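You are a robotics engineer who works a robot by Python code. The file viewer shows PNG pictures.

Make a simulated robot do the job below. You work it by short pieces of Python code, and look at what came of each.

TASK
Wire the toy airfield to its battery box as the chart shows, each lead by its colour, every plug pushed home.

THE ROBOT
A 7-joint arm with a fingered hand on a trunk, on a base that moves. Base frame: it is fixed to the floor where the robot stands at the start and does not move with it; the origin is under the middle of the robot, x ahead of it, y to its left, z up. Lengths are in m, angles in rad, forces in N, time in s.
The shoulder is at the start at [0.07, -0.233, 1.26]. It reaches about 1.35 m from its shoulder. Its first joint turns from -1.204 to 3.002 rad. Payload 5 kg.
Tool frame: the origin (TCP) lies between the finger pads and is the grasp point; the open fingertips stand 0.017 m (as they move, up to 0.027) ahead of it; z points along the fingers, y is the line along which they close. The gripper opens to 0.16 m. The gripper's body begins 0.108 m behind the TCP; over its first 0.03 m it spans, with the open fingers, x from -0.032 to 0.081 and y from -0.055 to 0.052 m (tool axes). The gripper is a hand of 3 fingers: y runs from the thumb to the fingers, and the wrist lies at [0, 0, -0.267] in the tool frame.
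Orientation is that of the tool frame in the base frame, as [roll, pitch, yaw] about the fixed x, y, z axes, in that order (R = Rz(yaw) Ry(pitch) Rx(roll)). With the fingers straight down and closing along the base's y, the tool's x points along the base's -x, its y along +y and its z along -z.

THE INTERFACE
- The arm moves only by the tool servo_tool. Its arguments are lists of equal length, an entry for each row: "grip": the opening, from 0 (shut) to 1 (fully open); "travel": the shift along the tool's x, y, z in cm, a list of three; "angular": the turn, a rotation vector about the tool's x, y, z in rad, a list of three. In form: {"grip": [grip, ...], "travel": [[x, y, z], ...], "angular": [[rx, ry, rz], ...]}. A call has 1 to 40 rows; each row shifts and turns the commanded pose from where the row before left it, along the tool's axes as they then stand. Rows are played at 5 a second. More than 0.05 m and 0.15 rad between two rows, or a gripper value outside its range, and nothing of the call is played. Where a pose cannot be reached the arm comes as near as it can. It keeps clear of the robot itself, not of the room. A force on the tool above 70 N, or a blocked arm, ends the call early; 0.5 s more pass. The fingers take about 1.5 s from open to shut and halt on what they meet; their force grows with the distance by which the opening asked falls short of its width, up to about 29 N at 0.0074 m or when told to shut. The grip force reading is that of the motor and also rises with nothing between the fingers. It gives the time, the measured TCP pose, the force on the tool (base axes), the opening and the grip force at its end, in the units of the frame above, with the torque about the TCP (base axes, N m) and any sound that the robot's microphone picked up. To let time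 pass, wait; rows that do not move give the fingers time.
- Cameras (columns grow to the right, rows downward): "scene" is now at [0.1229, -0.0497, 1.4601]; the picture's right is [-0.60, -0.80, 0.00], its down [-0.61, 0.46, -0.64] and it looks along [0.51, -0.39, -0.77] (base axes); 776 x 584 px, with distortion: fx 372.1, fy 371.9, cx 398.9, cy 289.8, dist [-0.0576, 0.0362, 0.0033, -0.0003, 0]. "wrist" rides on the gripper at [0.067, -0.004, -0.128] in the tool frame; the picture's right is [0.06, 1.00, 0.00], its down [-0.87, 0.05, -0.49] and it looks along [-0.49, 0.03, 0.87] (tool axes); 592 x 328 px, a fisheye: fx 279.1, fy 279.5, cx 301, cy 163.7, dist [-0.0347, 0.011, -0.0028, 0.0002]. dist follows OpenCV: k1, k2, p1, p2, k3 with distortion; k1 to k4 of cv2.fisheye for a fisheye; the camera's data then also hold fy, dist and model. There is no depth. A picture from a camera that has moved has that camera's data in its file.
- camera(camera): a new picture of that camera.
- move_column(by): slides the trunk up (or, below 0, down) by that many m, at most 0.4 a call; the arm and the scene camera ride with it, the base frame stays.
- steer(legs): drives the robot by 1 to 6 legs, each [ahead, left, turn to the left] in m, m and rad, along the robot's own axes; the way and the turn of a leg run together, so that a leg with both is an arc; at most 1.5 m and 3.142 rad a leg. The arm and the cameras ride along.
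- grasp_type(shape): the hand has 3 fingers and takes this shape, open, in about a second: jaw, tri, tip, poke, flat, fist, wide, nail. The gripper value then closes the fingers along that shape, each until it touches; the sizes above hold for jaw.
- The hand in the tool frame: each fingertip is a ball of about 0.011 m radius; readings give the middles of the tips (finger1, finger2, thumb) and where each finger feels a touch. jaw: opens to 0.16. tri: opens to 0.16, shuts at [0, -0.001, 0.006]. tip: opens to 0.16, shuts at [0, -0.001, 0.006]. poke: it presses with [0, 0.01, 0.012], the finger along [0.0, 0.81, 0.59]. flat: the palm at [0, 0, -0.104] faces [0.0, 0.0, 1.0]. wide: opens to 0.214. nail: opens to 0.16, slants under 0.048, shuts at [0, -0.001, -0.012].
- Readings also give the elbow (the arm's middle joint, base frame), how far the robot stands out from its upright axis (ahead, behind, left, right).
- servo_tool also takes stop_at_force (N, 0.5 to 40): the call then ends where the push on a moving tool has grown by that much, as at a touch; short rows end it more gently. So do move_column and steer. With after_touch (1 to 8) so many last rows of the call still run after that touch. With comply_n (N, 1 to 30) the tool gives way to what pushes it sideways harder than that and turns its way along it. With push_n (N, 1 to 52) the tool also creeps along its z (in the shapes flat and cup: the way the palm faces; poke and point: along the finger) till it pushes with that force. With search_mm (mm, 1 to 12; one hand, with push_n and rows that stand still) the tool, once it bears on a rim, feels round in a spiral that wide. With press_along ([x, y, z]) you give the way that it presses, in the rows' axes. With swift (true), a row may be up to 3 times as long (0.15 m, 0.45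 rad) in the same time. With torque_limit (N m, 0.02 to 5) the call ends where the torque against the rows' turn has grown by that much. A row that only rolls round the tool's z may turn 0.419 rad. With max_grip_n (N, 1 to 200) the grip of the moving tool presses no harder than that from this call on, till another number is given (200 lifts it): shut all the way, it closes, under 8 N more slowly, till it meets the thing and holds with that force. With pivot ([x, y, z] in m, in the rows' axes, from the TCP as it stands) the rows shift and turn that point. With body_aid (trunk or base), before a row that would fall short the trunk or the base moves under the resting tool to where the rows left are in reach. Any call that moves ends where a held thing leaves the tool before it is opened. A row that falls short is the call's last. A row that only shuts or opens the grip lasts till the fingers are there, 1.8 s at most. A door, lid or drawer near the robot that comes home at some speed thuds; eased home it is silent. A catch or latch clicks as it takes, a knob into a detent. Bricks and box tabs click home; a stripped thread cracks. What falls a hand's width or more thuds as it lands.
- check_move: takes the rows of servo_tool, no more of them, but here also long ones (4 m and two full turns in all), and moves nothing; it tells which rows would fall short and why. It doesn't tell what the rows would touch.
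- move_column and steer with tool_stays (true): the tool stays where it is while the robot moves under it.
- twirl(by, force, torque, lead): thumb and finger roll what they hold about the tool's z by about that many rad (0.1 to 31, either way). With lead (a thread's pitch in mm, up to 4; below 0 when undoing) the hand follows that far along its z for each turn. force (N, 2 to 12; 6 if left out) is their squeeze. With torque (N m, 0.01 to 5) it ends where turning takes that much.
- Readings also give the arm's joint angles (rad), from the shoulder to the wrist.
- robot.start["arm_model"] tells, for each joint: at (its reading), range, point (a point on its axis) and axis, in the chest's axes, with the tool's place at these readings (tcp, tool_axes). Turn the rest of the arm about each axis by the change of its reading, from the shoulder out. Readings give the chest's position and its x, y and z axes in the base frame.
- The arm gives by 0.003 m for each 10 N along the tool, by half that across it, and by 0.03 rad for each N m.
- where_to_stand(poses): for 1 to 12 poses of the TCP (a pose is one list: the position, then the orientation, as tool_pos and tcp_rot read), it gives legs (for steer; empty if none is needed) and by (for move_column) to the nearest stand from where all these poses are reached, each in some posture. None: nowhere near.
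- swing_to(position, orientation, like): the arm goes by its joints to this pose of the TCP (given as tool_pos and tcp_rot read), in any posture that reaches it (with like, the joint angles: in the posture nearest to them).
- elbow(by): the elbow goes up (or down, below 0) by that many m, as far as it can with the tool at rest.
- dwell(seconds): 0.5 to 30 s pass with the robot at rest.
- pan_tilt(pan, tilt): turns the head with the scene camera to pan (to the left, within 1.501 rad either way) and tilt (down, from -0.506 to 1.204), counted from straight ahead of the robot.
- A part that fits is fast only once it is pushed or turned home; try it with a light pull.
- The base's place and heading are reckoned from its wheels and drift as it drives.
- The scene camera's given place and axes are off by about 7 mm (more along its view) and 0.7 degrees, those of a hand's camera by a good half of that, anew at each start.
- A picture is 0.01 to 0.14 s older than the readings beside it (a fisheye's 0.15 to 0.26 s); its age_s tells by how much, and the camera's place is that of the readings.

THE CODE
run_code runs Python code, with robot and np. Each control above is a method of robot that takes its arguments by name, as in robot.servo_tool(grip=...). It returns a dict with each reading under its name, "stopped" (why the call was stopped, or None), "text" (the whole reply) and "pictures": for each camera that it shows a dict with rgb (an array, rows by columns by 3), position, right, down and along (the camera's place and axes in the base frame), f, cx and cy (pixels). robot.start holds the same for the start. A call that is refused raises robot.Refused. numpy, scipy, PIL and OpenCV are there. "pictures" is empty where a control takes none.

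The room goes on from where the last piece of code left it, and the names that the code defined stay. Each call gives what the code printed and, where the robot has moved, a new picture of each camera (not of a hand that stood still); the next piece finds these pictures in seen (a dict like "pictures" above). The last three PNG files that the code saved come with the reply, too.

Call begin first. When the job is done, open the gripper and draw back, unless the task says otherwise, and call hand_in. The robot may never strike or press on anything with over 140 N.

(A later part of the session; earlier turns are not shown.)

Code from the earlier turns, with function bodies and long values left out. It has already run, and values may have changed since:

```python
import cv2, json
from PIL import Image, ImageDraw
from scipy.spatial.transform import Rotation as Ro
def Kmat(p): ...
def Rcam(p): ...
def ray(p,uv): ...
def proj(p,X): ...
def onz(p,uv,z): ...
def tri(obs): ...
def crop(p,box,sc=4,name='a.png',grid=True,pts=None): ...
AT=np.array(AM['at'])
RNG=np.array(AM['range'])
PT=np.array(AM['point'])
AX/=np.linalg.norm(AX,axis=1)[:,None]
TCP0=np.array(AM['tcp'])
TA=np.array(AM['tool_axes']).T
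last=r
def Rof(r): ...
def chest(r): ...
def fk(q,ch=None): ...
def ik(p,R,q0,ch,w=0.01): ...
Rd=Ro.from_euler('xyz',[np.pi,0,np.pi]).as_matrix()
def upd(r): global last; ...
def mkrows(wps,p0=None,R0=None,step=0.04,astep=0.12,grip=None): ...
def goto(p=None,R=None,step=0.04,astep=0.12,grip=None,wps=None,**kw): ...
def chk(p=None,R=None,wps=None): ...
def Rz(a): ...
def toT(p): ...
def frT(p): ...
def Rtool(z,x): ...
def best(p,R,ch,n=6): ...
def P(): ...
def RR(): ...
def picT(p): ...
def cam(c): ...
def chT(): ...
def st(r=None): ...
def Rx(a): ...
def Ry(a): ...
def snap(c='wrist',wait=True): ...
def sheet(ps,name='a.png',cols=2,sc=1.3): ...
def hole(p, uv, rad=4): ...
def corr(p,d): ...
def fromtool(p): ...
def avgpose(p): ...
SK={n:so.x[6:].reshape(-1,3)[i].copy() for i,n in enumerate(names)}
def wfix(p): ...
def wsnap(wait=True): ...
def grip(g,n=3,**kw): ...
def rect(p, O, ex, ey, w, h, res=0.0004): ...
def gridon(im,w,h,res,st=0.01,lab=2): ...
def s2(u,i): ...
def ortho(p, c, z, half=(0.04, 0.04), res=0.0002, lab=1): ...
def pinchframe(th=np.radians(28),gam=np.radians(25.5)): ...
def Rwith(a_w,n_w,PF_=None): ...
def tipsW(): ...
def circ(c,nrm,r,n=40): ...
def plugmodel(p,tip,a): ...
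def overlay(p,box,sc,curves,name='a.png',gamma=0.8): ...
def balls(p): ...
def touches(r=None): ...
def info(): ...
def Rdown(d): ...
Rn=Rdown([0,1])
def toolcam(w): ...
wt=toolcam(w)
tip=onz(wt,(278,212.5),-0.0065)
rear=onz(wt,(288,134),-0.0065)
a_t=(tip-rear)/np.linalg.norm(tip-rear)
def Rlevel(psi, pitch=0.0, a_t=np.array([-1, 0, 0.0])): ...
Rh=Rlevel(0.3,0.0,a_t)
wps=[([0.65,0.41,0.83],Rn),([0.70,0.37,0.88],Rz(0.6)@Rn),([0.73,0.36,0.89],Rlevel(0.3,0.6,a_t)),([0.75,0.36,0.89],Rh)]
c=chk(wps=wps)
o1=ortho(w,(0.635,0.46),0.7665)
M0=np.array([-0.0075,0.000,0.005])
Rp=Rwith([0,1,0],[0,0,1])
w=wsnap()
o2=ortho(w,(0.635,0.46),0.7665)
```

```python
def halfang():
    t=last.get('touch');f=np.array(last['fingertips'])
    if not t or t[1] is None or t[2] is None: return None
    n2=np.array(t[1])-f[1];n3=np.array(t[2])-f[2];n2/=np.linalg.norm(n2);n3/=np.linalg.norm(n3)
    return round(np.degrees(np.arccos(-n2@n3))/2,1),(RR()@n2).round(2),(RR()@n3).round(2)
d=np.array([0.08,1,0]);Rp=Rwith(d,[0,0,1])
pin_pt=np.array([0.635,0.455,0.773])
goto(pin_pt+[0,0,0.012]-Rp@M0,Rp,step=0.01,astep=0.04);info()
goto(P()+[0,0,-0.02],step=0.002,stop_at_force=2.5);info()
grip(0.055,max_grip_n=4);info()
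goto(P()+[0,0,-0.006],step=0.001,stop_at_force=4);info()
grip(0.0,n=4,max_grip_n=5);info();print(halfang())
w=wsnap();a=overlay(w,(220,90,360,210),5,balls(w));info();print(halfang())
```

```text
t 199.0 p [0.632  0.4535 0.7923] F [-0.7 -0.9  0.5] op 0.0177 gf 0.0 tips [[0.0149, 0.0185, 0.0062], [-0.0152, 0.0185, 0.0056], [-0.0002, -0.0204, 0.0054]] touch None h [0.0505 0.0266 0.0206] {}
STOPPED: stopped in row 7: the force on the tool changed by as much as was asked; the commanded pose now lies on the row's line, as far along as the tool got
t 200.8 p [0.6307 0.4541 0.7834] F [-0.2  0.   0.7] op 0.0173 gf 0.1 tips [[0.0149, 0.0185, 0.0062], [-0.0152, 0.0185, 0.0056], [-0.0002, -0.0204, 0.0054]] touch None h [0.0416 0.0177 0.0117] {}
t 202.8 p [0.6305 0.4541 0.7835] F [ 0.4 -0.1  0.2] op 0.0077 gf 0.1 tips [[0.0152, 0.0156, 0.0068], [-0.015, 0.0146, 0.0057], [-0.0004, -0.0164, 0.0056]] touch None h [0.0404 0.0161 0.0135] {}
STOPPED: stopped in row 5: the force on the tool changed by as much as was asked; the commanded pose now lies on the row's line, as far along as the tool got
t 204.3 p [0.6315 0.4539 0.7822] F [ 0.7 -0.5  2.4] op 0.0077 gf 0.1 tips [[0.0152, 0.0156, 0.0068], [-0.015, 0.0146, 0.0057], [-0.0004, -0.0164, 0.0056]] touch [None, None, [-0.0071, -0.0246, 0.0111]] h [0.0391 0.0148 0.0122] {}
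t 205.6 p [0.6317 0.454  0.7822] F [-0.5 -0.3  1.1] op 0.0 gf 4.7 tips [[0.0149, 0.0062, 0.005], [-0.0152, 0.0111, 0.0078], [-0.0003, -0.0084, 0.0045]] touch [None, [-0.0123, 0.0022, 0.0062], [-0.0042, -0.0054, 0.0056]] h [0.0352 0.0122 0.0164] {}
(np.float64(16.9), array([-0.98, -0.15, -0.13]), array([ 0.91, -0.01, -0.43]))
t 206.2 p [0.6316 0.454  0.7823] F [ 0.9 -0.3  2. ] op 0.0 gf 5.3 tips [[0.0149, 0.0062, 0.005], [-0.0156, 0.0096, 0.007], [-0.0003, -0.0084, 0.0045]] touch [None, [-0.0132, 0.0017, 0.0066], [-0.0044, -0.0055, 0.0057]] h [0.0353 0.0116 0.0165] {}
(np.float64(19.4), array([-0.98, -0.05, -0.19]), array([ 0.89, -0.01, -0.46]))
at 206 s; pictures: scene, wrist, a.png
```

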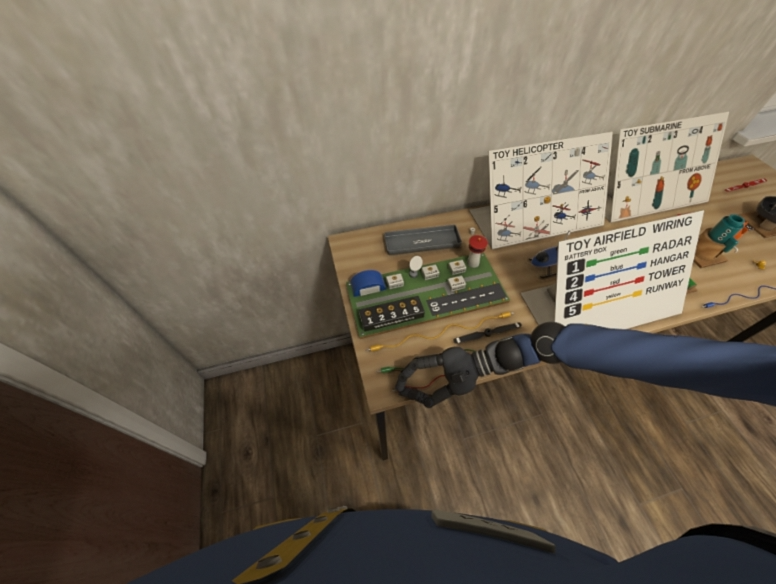

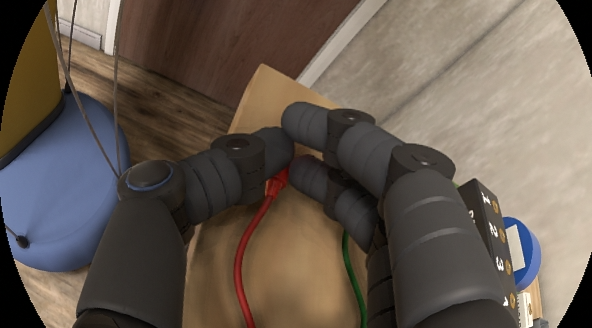

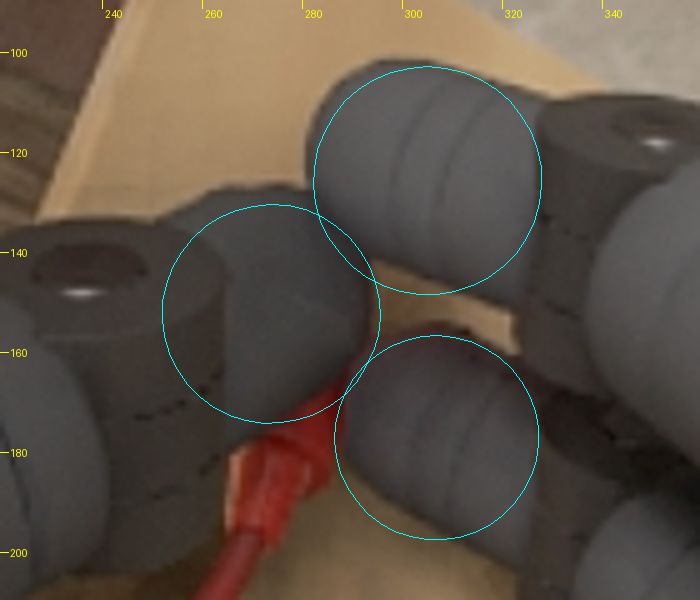

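```python
grip(0.10);goto(P()+[0,0,0.025],step=0.01)
PFe=pinchframe(np.radians(15),np.radians(50))
Re=Rwith([0,1,0],[0,0,1],PFe);print(Re)
TH0=np.array([0,-0.019,0.0055])
goto(np.array([0.59,0.49,0.80])-Re@TH0,Re,step=0.015,astep=0.08);st();info()
w=wsnap();o1=ortho(w,(0.625,0.46),0.7665);sheet([o1],cols=1,sc=1.5)
print(tipsW())
```

```text
[[-0.766   0.6428  0.    ]
 [ 0.1664  0.1983  0.9659]
 [ 0.6209  0.7399 -0.2588]]
t 210.5 p [0.6015 0.4888 0.8144] z [-0.001  0.967 -0.256] x [-0.765  0.164  0.623] F [ 0.5  0.1 -0.4] open 0.0159 gf 0.0 q [0.728, 0.855, -1.623, 1.815, -0.38, 0.527, 1.147] elb [ 0.34 -0.11  1.17]
t 210.5 p [0.6015 0.4888 0.8144] F [ 0.5  0.1 -0.4] op 0.0159 gf 0.0 tips [[0.0152, 0.0178, 0.0064], [-0.0151, 0.0184, 0.007], [0.0, -0.0201, 0.005]] touch None h [0.0754 0.0568 0.0383] {}
[[0.6014 0.5009 0.8354]
 [0.625  0.4966 0.8168]
 [0.5887 0.4896 0.7983]]
at 211 s; pictures: scene, wrist, a.png
```

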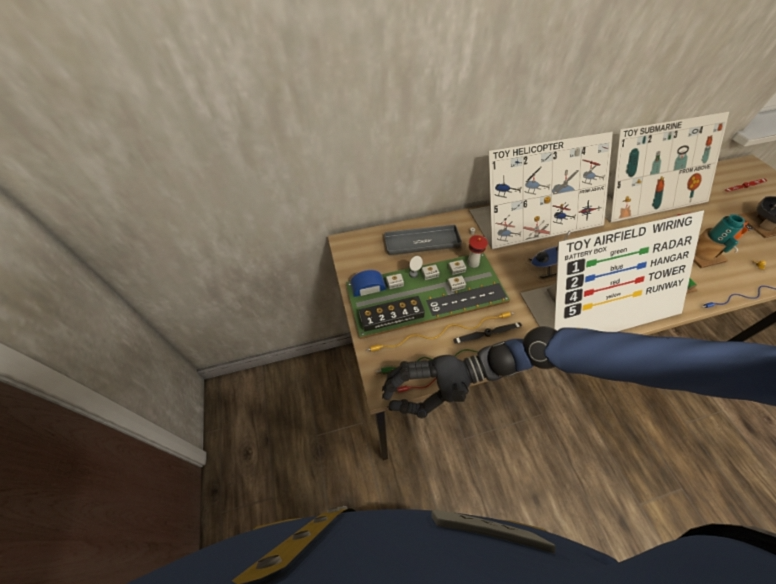

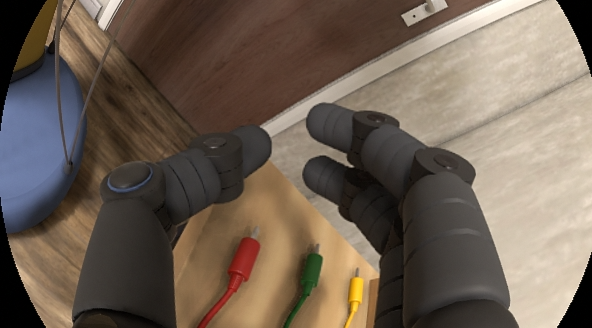

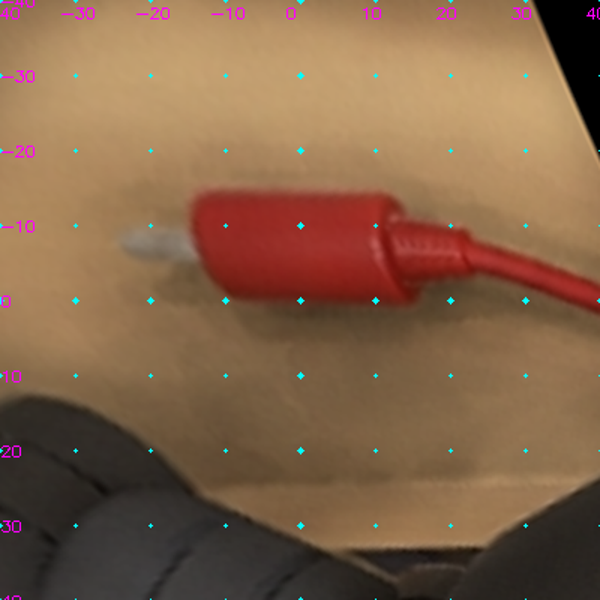

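```python
goto([0.64,0.46,0.90],Rwith([0,1,0],[0,0,1],pinchframe(np.radians(45),0.0)));st()
MID=RNG.mean(1);HALF=(RNG[:,1]-RNG[:,0])/2
def jac(q,ch):
    R=np.eye(3);t=np.zeros(3);ps=[];axs=[]
    for i in range(7):
        ps.append(R@PT[i]+t);axs.append(R@AX[i])
        a=AX[i];K=np.array([[0,-a[2],a[1]],[a[2],0,-a[0]],[-a[1],a[0],0]]);th=q[i]-AT[i]
        Ri=np.eye(3)+np.sin(th)*K+(1-np.cos(th))*K@K
        t=R@(PT[i]-Ri@PT[i])+t;R=R@Ri
    p=R@TCP0+t;Rt=R@TA;ps=np.array(ps);axs=np.array(axs)
    J=np.vstack([ch[1]@np.cross(axs,p-ps).T,ch[1]@axs.T])
    return ch[1]@p+ch[0],ch[1]@Rt,J,ps@ch[1].T+ch[0]
def fik(p,R,q,ch,it=40):
    q=np.array(q,float)
    for k in range(it):
        a,b,J,pts=jac(q,ch);e=np.r_[p-a,Ro.from_matrix(R@b.T).as_rotvec()]
        Jp=J.T@np.linalg.inv(J@J.T+1e-4*np.eye(6))
        m=np.maximum(np.minimum(q-RNG[:,0],RNG[:,1]-q),0.05);g=-np.sign(q-MID)*0.02/m**2;g=np.clip(g,-0.15,0.15)
        dq=Jp@e+(np.eye(7)-Jp@J)@g*(k<it-5);n=np.abs(dq).max()
        q=np.clip(q+dq*min(1,0.3/max(n,1e-9)),RNG[:,0],RNG[:,1])
    a,b,J,pts=jac(q,ch)
    return q,np.linalg.norm(p-a)*3+np.linalg.norm(Ro.from_matrix(R@b.T).as_rotvec()),pts
def marg(q): return np.minimum(q-RNG[:,0],RNG[:,1]-q).min()
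def track(wps,q,ch,n=5):
    out=[];p0,R0=wps[0];q,e,pts=fik(np.array(p0),R0,q,ch,80);mm=marg(q);me=e;out.append(q)
    for p1,R1 in wps[1:]:
        rv=Ro.from_matrix(R0.T@R1).as_rotvec()
        for i in range(1,n+1):
            q,e,pts=fik(np.array(p0)+(np.array(p1)-p0)*i/n,R0@Ro.from_rotvec(rv*i/n).as_matrix(),q,ch,15);mm=min(mm,marg(q));me=max(me,e)
        out.append(q);p0,R0=p1,R1
    return round(mm,2),round(me,3),out,pts
qv=[1.564,0.284,-2.231,2.131,-0.99,-0.344,-0.08]
for Xb,Yb,h,zc in [(0.18,0.58,-0.25,1.46),(0.18,0.85,-0.3,1.46),(0.25,0.9,-0.7,1.46),(0.25,0.9,-0.7,1.25),(0.1,0.9,-0.3,1.3)]:
    ch=(np.array([Xb,Yb,zc]),Rz(h))
    for psi in [-0.8,-1.2,-1.57]:
        mm,me,o,pts=track([([0.68,0.46,0.77],Rn),([0.74,0.42,0.88],Rlevel(psi,0.7)),([0.85,0.42,0.83],Rlevel(psi))],qv,ch)
        print(Xb,Yb,h,zc,psi,mm,me,o[0].round(1),o[-1].round(1),pts[3].round(2),pts[4].round(2))
print('right plugs')
ch=chT()
for psi in [0,0.5]:
    mm,me,o,pts=track([([0.66,0.13,0.77],Rdown([0,-1])),([0.74,0.3,0.88],Rlevel(psi,0.7)),([0.85,0.42,0.83],Rlevel(psi))],[1.5,0.4,-1.9,1.8,-1.2,-0.1,2.6],ch)
    print(psi,mm,me,o[0].round(1),o[-1].round(1),pts[3].round(2),pts[4].round(2))
```

```text
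t 213.2 p [0.6409 0.4608 0.9012] z [ 0.004  0.703 -0.712] x [0.006 0.712 0.703] F [ 0.2  0.3 -0.6] open 0.0159 gf 0.1 q [0.958, 0.874, -1.506, 2.122, -0.808, -0.019, 2.335] elb [ 0.39 -0.13  1.24]
0.18 0.58 -0.25 1.46 -0.8 0.0 1.482 [ 1.4  0.3 -2.1  1.9 -1.1 -0.4 -0.2] [ 1.1 -0.4 -2.6  1.  -1.5 -0.7  0.1] [0.66 0.46 1.19] [0.74 0.72 0.86]
0.18 0.58 -0.25 1.46 -1.2 0.0 1.274 [ 1.4  0.3 -2.1  1.9 -1.1 -0.4 -0.2] [ 1.  -0.4 -2.6  0.6 -1.5 -0.7 -0.2] [0.63 0.47 1.14] [0.84 0.67 0.83]
0.18 0.58 -0.25 1.46 -1.57 0.0 1.203 [ 1.4  0.3 -2.1  1.9 -1.1 -0.4 -0.2] [ 0.8 -0.4 -1.5  0.  -1.5 -1.8 -0.9] [0.6  0.49 1.12] [0.92 0.56 0.84]
0.18 0.85 -0.3 1.46 -0.8 0.0 1.89 [ 1.3  0.7 -2.   1.9 -1.  -0.4 -0.8] [ 1.3 -0.4 -2.6  1.5 -1.5 -0.6  0.2] [0.71 0.69 1.32] [0.67 0.95 0.98]
0.18 0.85 -0.3 1.46 -1.2 0.0 1.634 [ 1.3  0.7 -2.   1.9 -1.  -0.4 -0.8] [ 1.3 -0.4 -2.6  1.2 -1.5 -0.4 -0. ] [0.7  0.69 1.29] [0.77 0.95 0.95]
0.18 0.85 -0.3 1.46 -1.57 0.0 1.356 [ 1.3  0.7 -2.   1.9 -1.  -0.4 -0.8] [ 1.1 -0.4 -2.6  0.7 -1.5 -0.4 -0.3] [0.67 0.69 1.2 ] [0.91 0.87 0.9 ]
0.25 0.9 -0.7 1.46 -0.8 0.0 1.018 [ 1.4  0.4 -2.1  1.8 -1.1 -0.3 -0.9] [ 1.2  0.1 -2.3  1.5 -0.9 -1.9 -1.5] [0.52 0.34 1.21] [0.69 0.59 0.92]
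0.25 0.9 -0.7 1.46 -1.2 0.0 1.198 [ 1.4  0.4 -2.1  1.8 -1.1 -0.3 -0.9] [ 1.1 -0.4 -2.6  0.9 -1.5 -1.  -0.1] [0.63 0.58 1.19] [0.85 0.76 0.86]
0.25 0.9 -0.7 1.46 -1.57 0.0 0.959 [ 1.4  0.4 -2.1  1.8 -1.1 -0.3 -0.9] [ 0.9 -0.4 -2.3  0.2 -1.5 -1.3 -0.4] [0.59 0.63 1.12] [0.92 0.63 0.85]
0.25 0.9 -0.7 1.25 -0.8 0.0 1.243 [ 1.8  0.4 -2.1  2.  -1.1 -0.  -0.7] [ 1.7 -0.4 -2.6  1.8 -1.5 -0.7  0.3] [0.69 0.53 1.28] [0.74 0.74 0.91]
0.25 0.9 -0.7 1.25 -1.2 0.0 1.038 [ 1.8  0.4 -2.1  2.  -1.1 -0.  -0.7] [ 1.7 -0.4 -2.6  1.6 -1.5 -0.4  0. ] [0.69 0.53 1.27] [0.82 0.72 0.91]
0.25 0.9 -0.7 1.25 -1.57 0.0 1.084 [ 1.8  0.4 -2.1  2.  -1.1 -0.  -0.7] [ 1.6 -0.4 -2.6  1.3 -1.5 -0.1 -0.2] [0.69 0.53 1.24] [0.92 0.68 0.91]
0.1 0.9 -0.3 1.3 -0.8 0.0 1.595 [ 1.7  0.7 -2.1  1.9 -1.1 -0.1 -0.7] [ 1.6 -0.3 -2.6  1.7 -1.5 -0.7  0.1] [0.65 0.7  1.31] [0.65 0.92 0.95]
0.1 0.9 -0.3 1.3 -1.2 0.0 1.404 [ 1.7  0.7 -2.1  1.9 -1.1 -0.1 -0.7] [ 1.6 -0.3 -2.6  1.4 -1.5 -0.4 -0.1] [0.65 0.71 1.28] [0.74 0.93 0.93]
0.1 0.9 -0.3 1.3 -1.57 0.0 1.494 [ 1.7  0.7 -2.1  1.9 -1.1 -0.1 -0.7] [ 1.5 -0.4 -2.6  1.  -1.5 -0.1 -0.4] [0.65 0.72 1.23] [0.86 0.94 0.93]
right plugs
0 0.28 0.0 [ 1.3  0.9 -1.9  1.9 -1.1 -0.4  2.2] [-0.   0.3 -0.9  1.7  0.6 -0.   1.8] [0.15 0.19 0.92] [0.49 0.42 0.83]
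0.5 0.35 0.0 [ 1.3  0.9 -1.9  1.9 -1.1 -0.4  2.2] [ 0.1  0.6 -0.9  1.7  0.2  0.2  2. ] [0.18 0.05 0.98] [0.53 0.25 0.85]
at 213 s; pictures: scene, wrist
```

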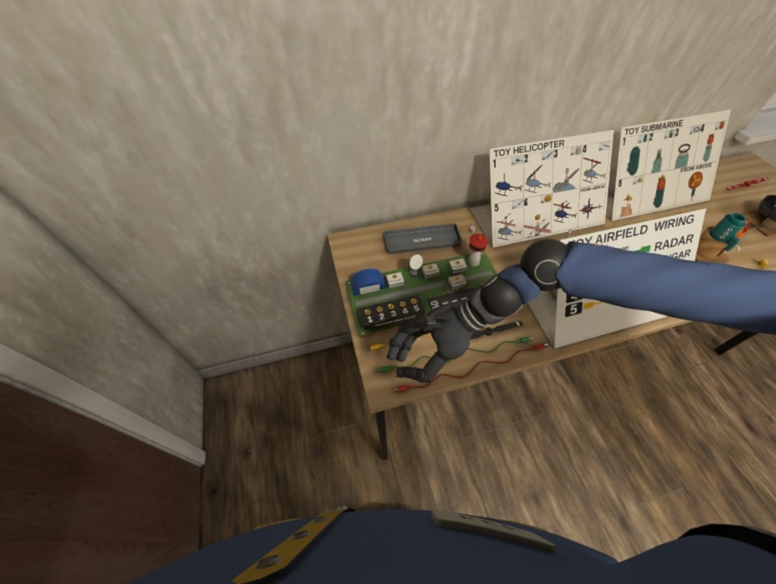

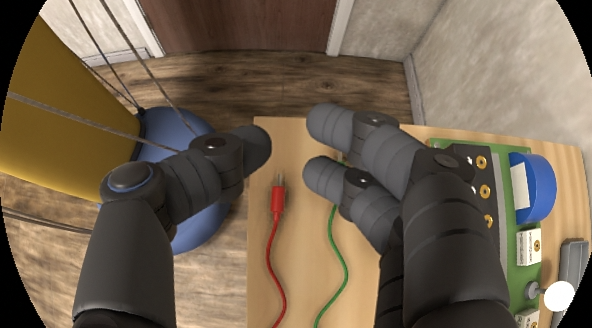

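```python
RnR=Rdown([0,-1])
wps=[([0.66,0.33,0.95],Rz(-0.8)@Rd),([0.67,0.22,0.93],Rz(-0.8)@Rd)]
c=chk(wps=wps);goto(wps=wps);st()
w=wsnap()
def topview(w,z=0.7655,X=(0.58,1.0),Y=(0.03,0.58),res=0.0004,name='a.png'):
    im=rect(w,np.array([X[1],Y[1],z]),np.array([0,-1.,0]),np.array([-1.,0,0]),(0,Y[1]-Y[0]),(0,X[1]-X[0]),res).copy()
    st=0.02
    for x in np.arange(np.ceil(X[0]/st)*st,X[1],st):
        r=int(round((X[1]-x)/res));cv2.putText(im,'%.2f'%x,(0,r+4),0,0.4,(255,0,255),1)
        for y in np.arange(np.ceil(Y[0]/st)*st,Y[1],st): cv2.circle(im,(int(round((Y[1]-y)/res)),r),1,(0,255,255),-1)
    for y in np.arange(np.ceil(Y[0]/st)*st,Y[1],st): cv2.putText(im,'%.2f'%y,(int((Y[1]-y)/res)-14,12),0,0.4,(255,0,255),1)
    if name: Image.fromarray(im).save(name)
    return im
topview(w,X=(0.58,0.86),Y=(0.0,0.42),res=0.0003);
```

```text
every row is in reach
fingertips at the last pose, as now bent (base frame): [[0.713, -0.056, 0.924], [0.725, -0.084, 0.923], [0.683, -0.083, 0.925]]
t 216.3 p [0.6707 0.2188 0.9299] z [ 0.002  0.01  -1.   ] x [-0.705  0.709  0.006] F [ 0.3 -0.5 -1.1] open 0.0159 gf 0.0 q [1.634, 0.813, -2.021, 2.183, -1.204, -0.195, 1.861] elb [ 0.49 -0.13  1.45]
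at 217 s; pictures: scene, wrist, a.png
```

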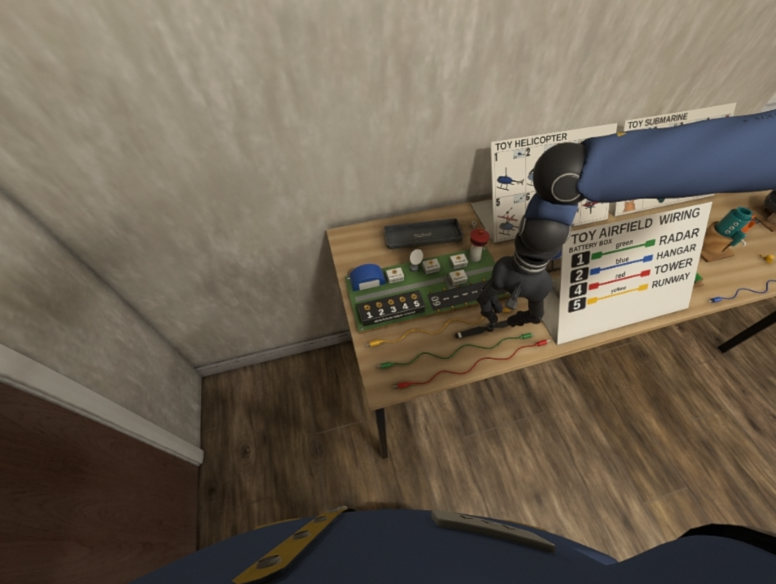

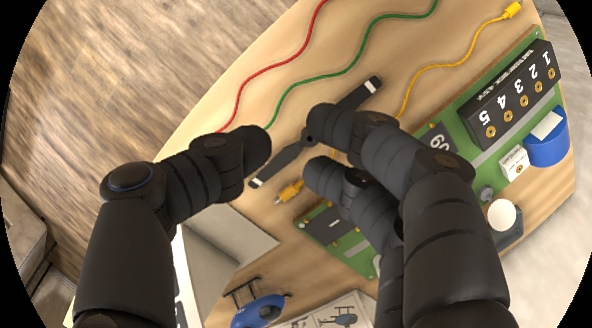

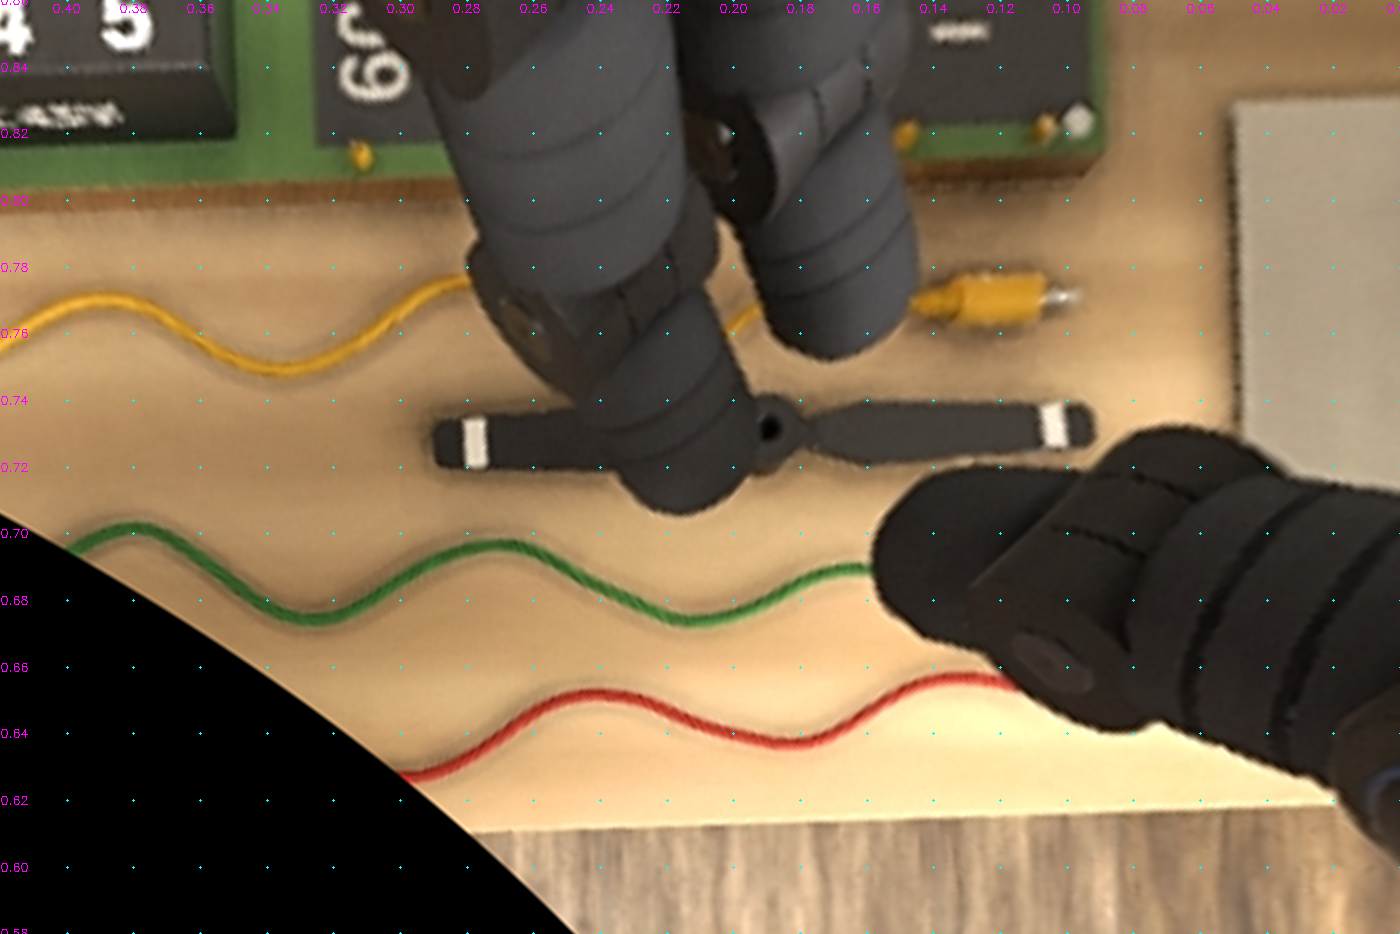

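```python
grip(1.0,max_grip_n=200);goto([0.66,0.22,0.93],Rz(-0.5)@Rd)
w=wsnap();WP0=w;topview(w,X=(0.58,0.86),Y=(0.0,0.42),res=0.0003);
```

```text
at 220 s; pictures: scene, wrist, a.png
```

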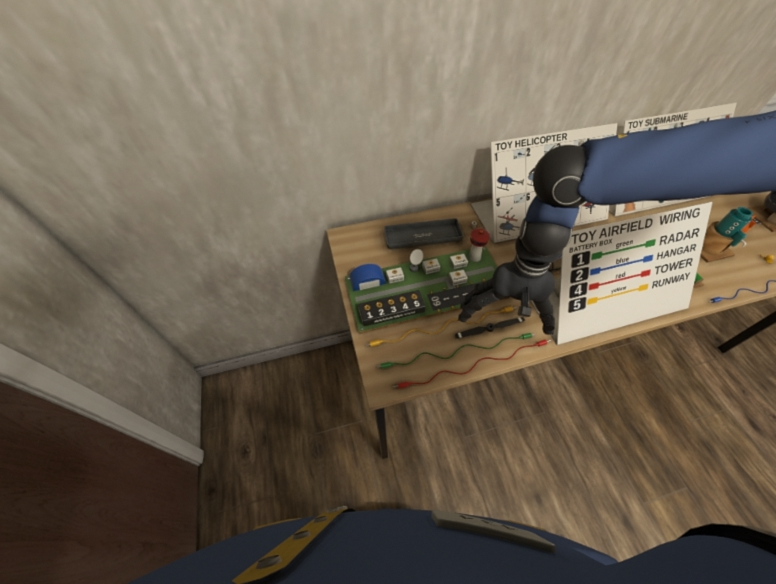

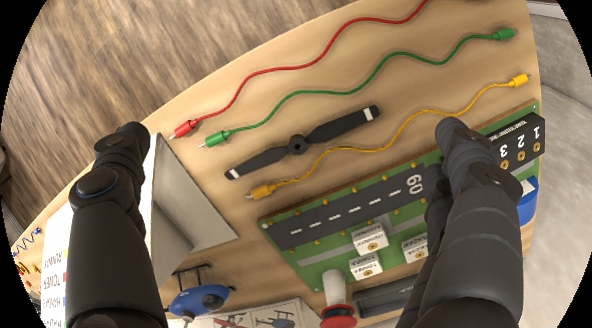

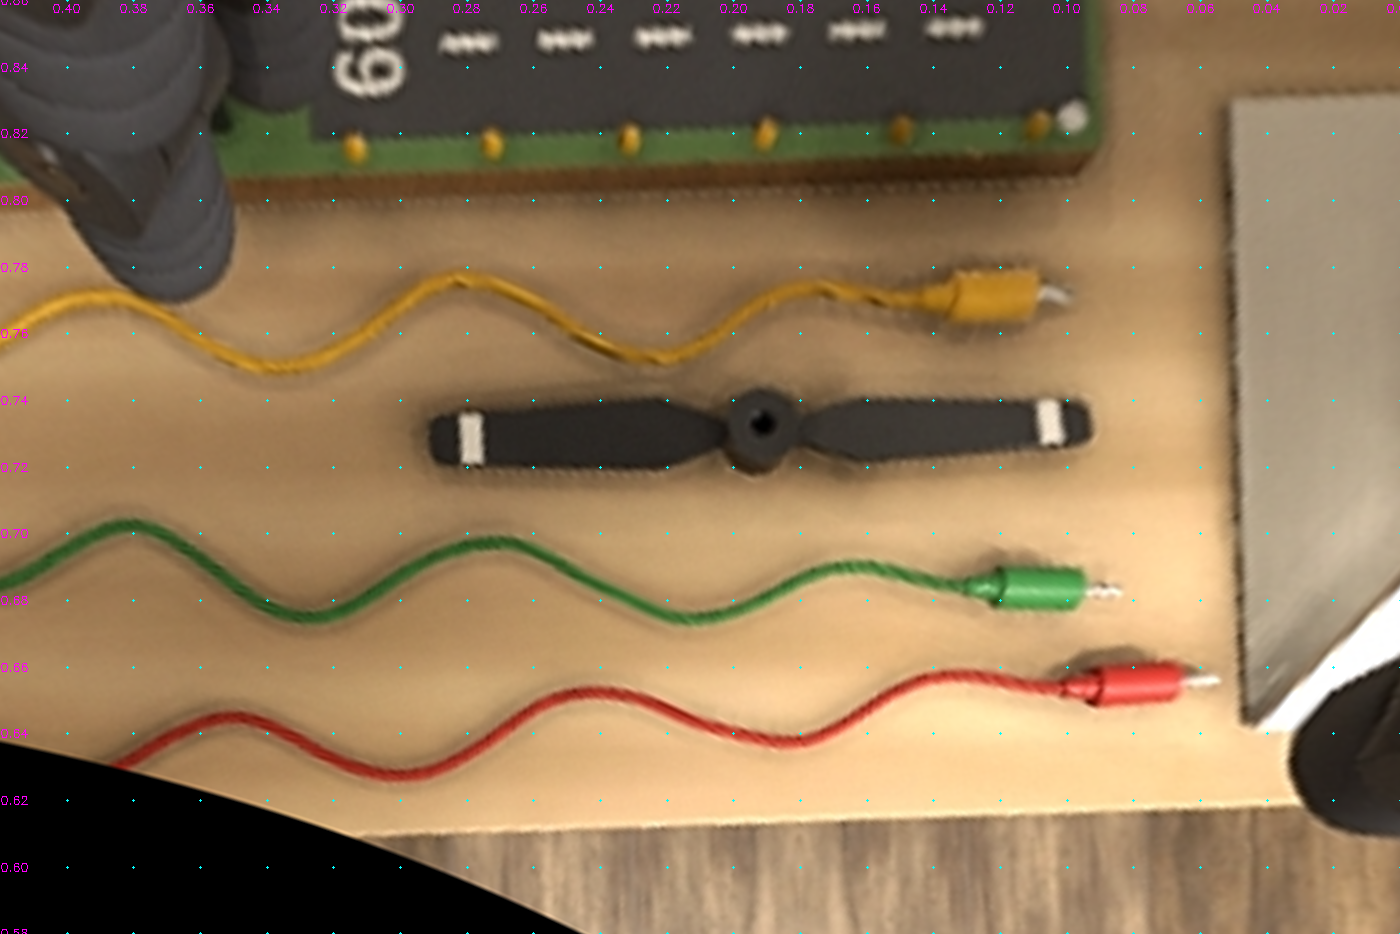

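```python
goto([0.68,0.45,0.93],Rz(0.3)@Rd);w=wsnap();topview(w,z=0.76,X=(0.58,0.86),Y=(0.2,0.62),res=0.0003);
```

```text
at 222 s; pictures: scene, wrist, a.png
```

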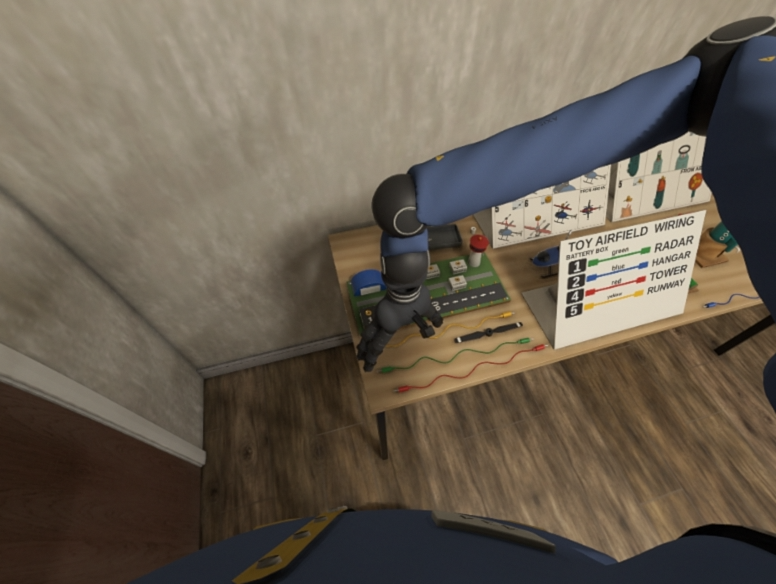

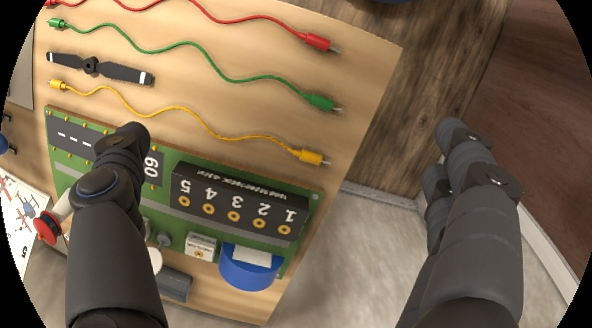

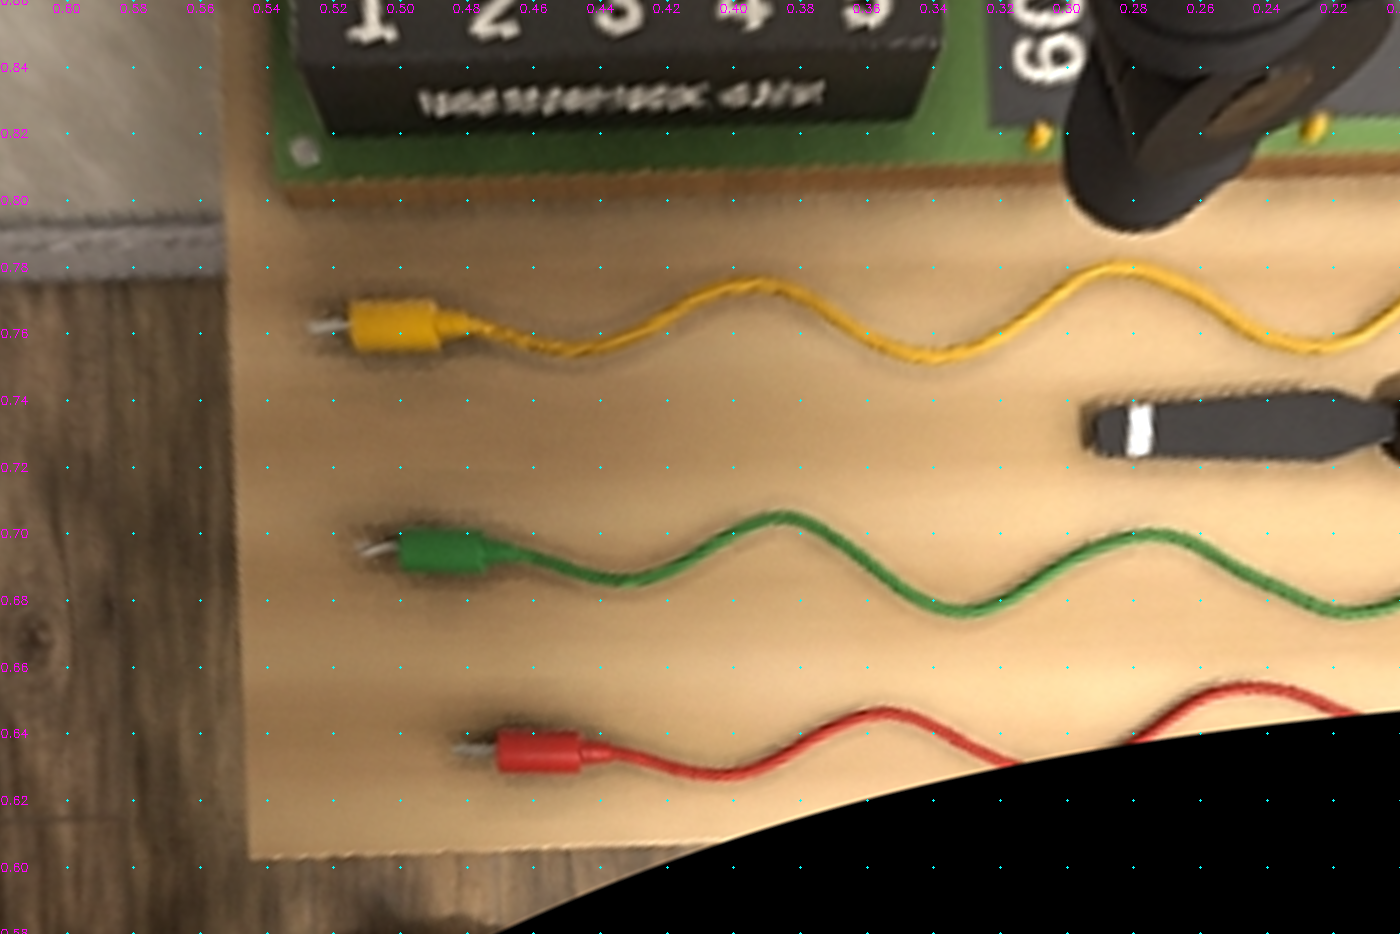

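```python
def nail_hover(xy,d,h=0.785):
    R=Rdown(d)
    goto([xy[0],xy[1],max(0.86,P()[2])],R)
    if last['shape']!='nail': upd(robot.grasp_type(shape='nail'))
    grip(0.14,max_grip_n=200)
    goto([xy[0],xy[1],h],R,step=0.02)
    return wsnap()
def nail_take(xy,d,force=5):
    R=Rdown(d)
    goto([xy[0],xy[1],0.769],R,step=0.008)
    goto(P()+[0,0,-0.014],step=0.002,stop_at_force=2.5);info()
    grip(0.0,n=6,max_grip_n=force,push_n=3);info()
    r=goto(P()+[0,0,0.012],step=0.006);info()
    return r
w=nail_hover((0.635,0.451),(0,1));o1=ortho(w,(0.635,0.455),0.7665)
nail_take((0.635,0.451),(0,1));w=wsnap();a=overlay(w,(220,100,360,240),400/140,[]);sheet([o1,np.array(a)[:400,:400]],sc=1.5)
```

```text
STOPPED: stopped in row 7: the force on the tool changed by as much as was asked; the commanded pose now lies on the row's line, as far along as the tool got
t 234.3 p [0.6359 0.451  0.7595] F [-0.7 -0.1  1.9] op 0.0224 gf 0.1 tips [[0.0155, 0.0219, -0.0127], [-0.0148, 0.0209, -0.0121], [-0.0005, -0.0228, -0.0125]] touch [None, None, [0.0001, -0.0235, -0.0024]] h [0.0122 0.0116 0.012 ] {}
t 236.2 p [0.6357 0.4513 0.7593] F [0.5 0.1 3.5] op 0.007 gf 5.0 tips [[0.0155, 0.0131, -0.0123], [-0.0155, 0.0123, -0.0119], [0.0005, -0.0161, -0.0139]] touch [[0.0151, 0.0062, -0.0074], [-0.0141, 0.0068, -0.0074], [-0.0008, -0.0075, -0.0089]] h [0.0116 0.0112 0.0132] {}
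t 237.0 p [0.6354 0.4502 0.7688] F [ 0.5 -0.8 -0.1] op 0.007 gf 5.3 tips [[0.0155, 0.0131, -0.0123], [-0.0155, 0.0123, -0.0119], [0.0004, -0.016, -0.0133]] touch [[0.015, 0.0037, -0.0093], [-0.0142, 0.0045, -0.0084], [-0.001, -0.0065, -0.0099]] h [0.0211 0.0207 0.0221] {}
at 238 s; pictures: scene, wrist, a.png
```

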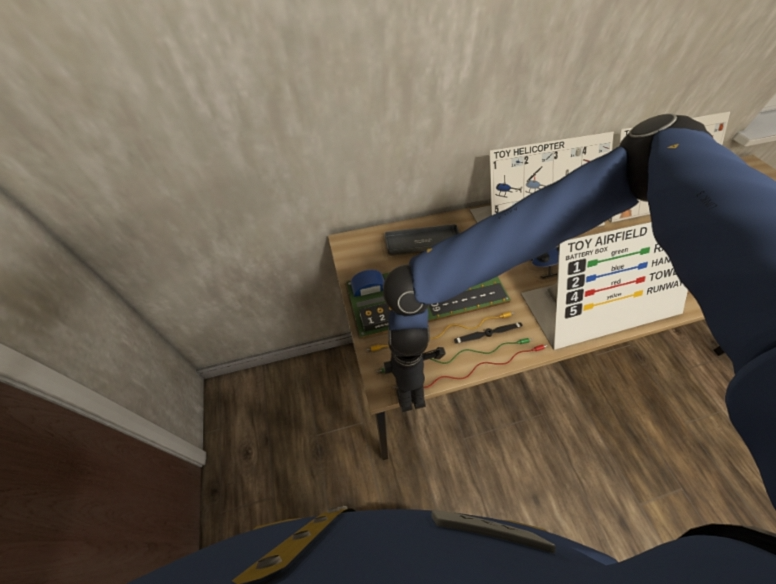

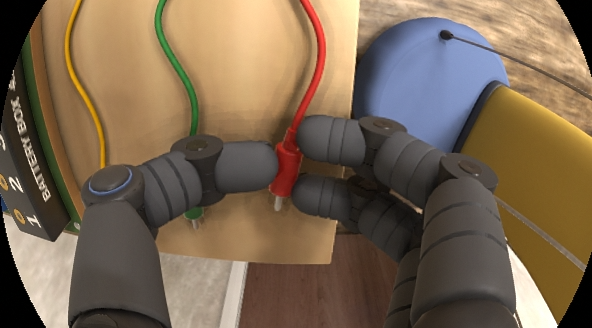

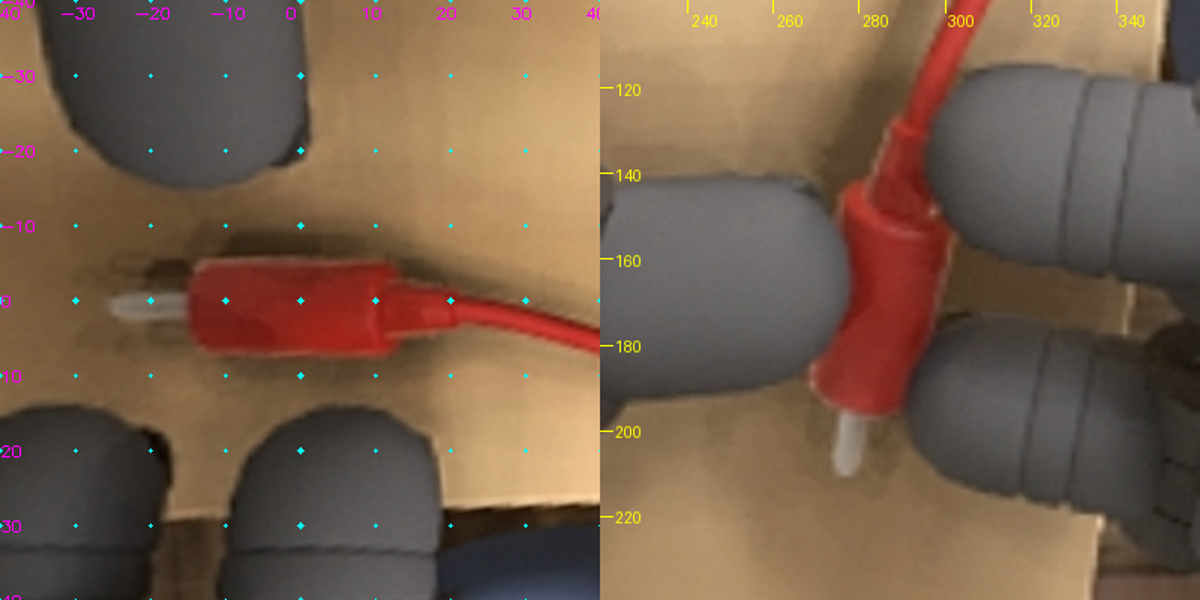

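```python
goto([0.636,0.455,0.783],step=0.006)
r=goto([0.646,0.585,0.783],step=0.008);info()
r=goto([0.646,0.585,0.752],Rx(-0.25)@Rn,step=0.004,astep=0.04);info()
w=wsnap();s_=cam('scene');crop(s_,(330,290,580,430),5,'a.png');
```

```text
t 242.2 p [0.6458 0.5848 0.783 ] F [0.5 0.7 0. ] op 0.007 gf 4.9 tips [[0.0155, 0.0131, -0.0123], [-0.0155, 0.0123, -0.0119], [0.0004, -0.016, -0.0133]] touch [[0.015, 0.0042, -0.0089], [-0.014, 0.0044, -0.009], [-0.0013, -0.0056, -0.0105]] h [0.0353 0.0349 0.0363] {}
t 244.3 p [0.6449 0.5849 0.7524] F [0.9 0.2 0. ] op 0.007 gf 4.8 tips [[0.0155, 0.0131, -0.0123], [-0.0155, 0.0123, -0.0119], [0.0004, -0.016, -0.0133]] touch [[0.0143, 0.0053, -0.0087], [-0.0137, 0.0038, -0.0093], [-0.001, -0.0063, -0.0097]] h [0.0081 0.0002 0.0054] {}
at 245 s; pictures: scene, wrist, a.png
```

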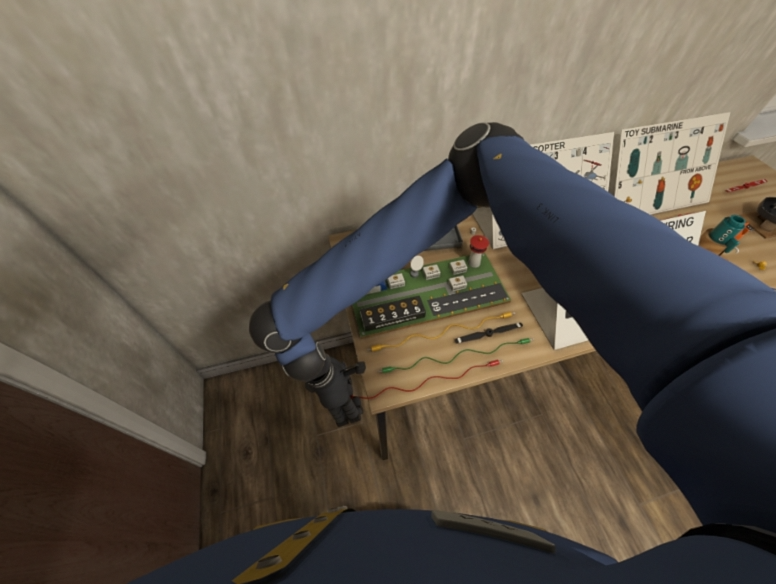

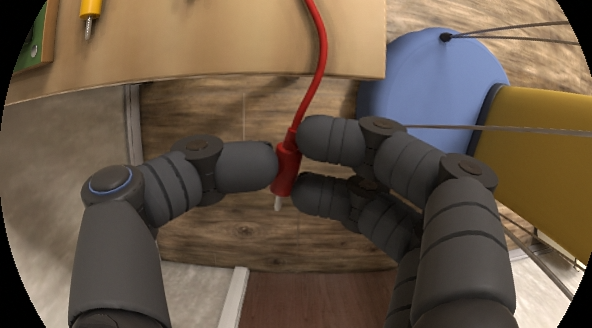

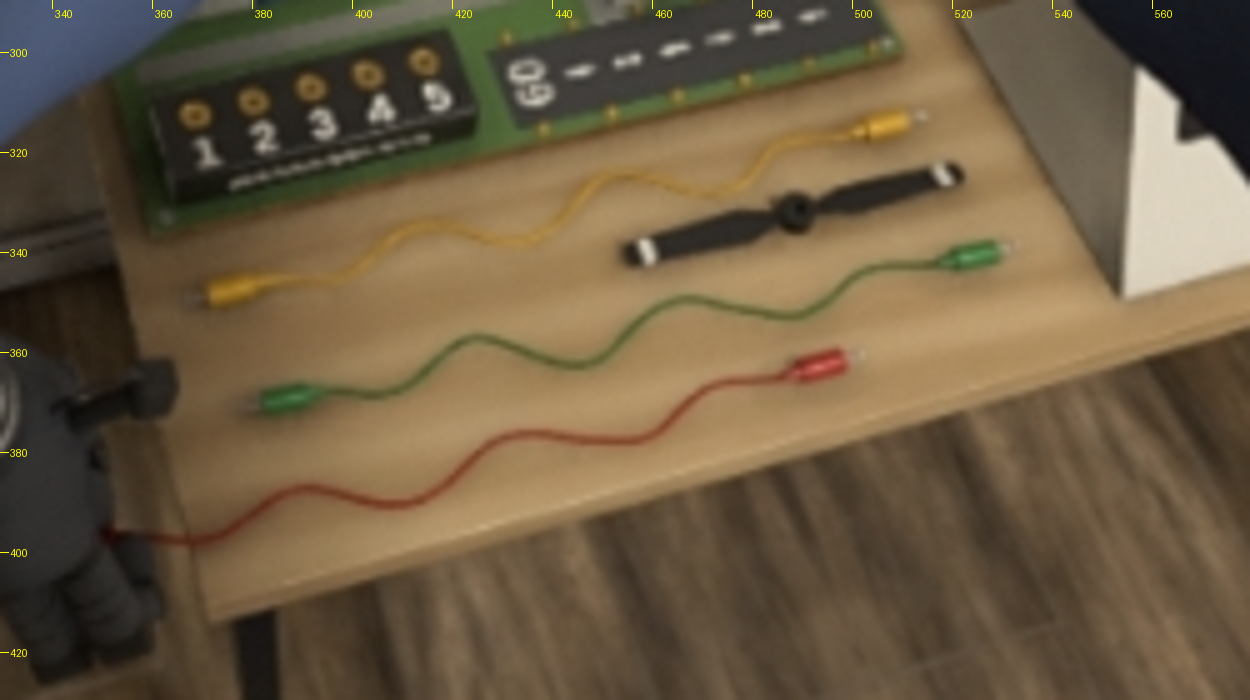

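```python
grip(0.07,n=2);grip(0.16,n=2);info()
w1=wsnap()
goto(P()+[0,0.0,0.04],step=0.01);w2=wsnap();sheet([w1,w2])
```

```text
t 246.9 p [0.6451 0.5849 0.7525] F [-0.8 -0.1 -1. ] op 0.0236 gf 0.0 tips [[0.0153, 0.0227, -0.0103], [-0.0148, 0.0232, -0.0117], [-0.0002, -0.0247, -0.0127]] touch None h [0.0062 0.0002 0.0048] {}
at 249 s; pictures: scene, wrist, a.png
```

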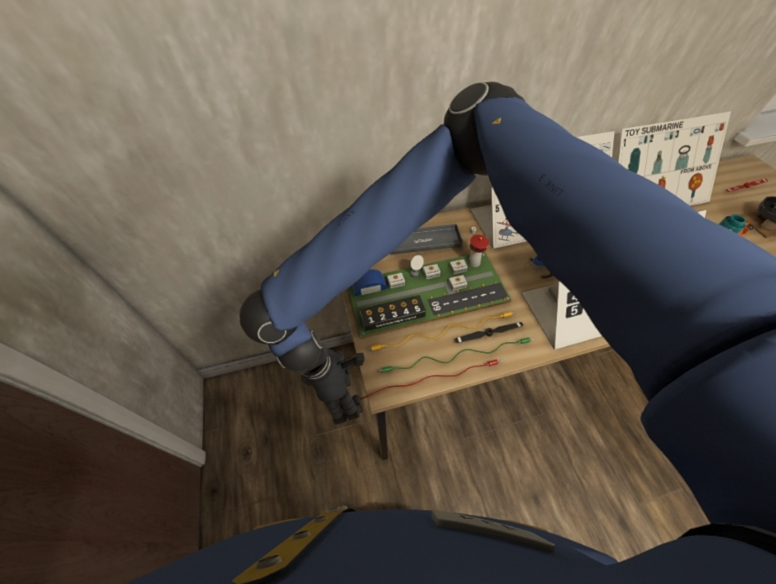

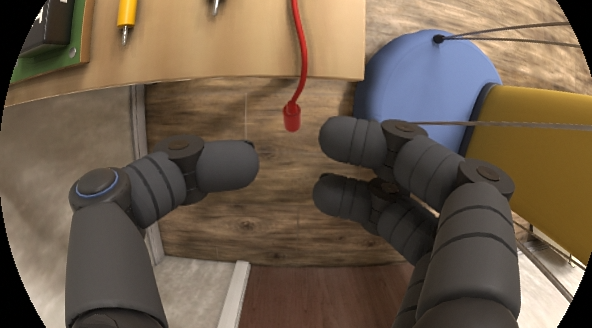

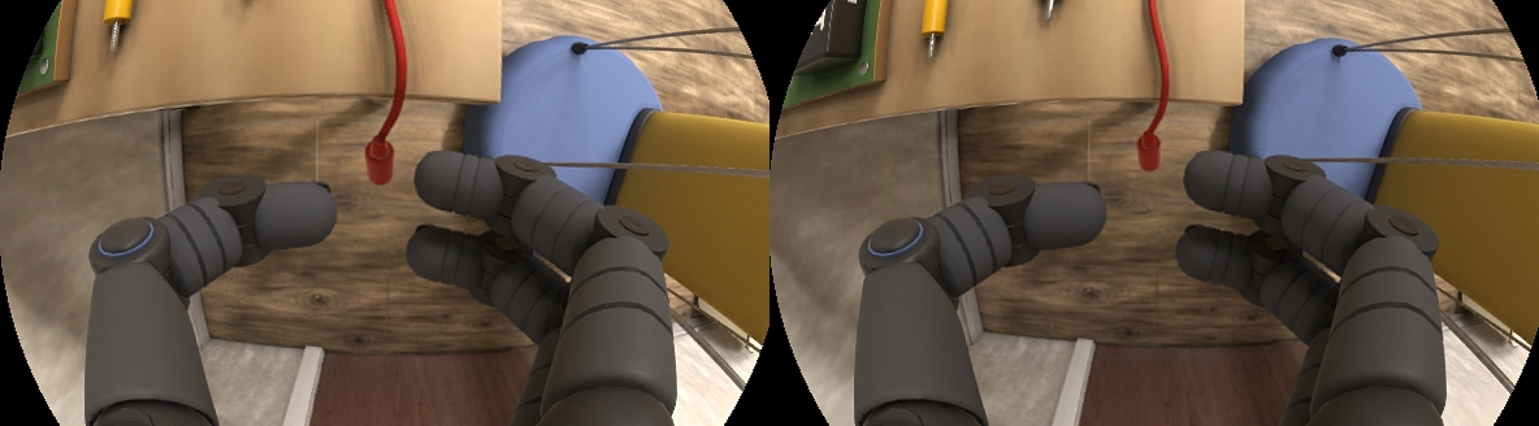

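```python
goto([0.645,0.60,0.84],Rn);upd(robot.grasp_type(shape='tip'));grip(0.35)
Rs=Rtool([0.45,0,-0.9],[-1,0,0])
wps=[([0.64,0.60,0.85],Rs),([0.63,0.60,0.785],Rs)]
chk(wps=wps);goto(wps=wps,step=0.02);st();w3=wsnap()
u=proj(w3,[0.64,0.58,0.74]);print(u)
b=(int(u[0])-60,int(u[1])-60,int(u[0])+60,int(u[1])+60)
a1=overlay(w1,(240,70,340,170),6,[]);a3=overlay(w3,b,5,[]);sheet([np.array(a1),np.array(a3)],sc=1.2)
```

```text
every row is in reach
fingertips at the last pose, as now bent (base frame): [[0.828, 0.325, 0.774], [0.853, 0.314, 0.788], [0.808, 0.249, 0.782]]
t 259.1 p [0.6315 0.5992 0.786 ] z [ 0.451  0.    -0.892] x [-0.892  0.005 -0.451] F [-0.2 -0.6 -0.4] open 0.0565 gf 0.1 q [1.354, -0.154, -2.323, 2.053, -1.246, -0.944, 2.058] elb [0.73 0.32 1.33]
[260.6772 101.6429]
at 260 s; pictures: scene, wrist, a.png
```

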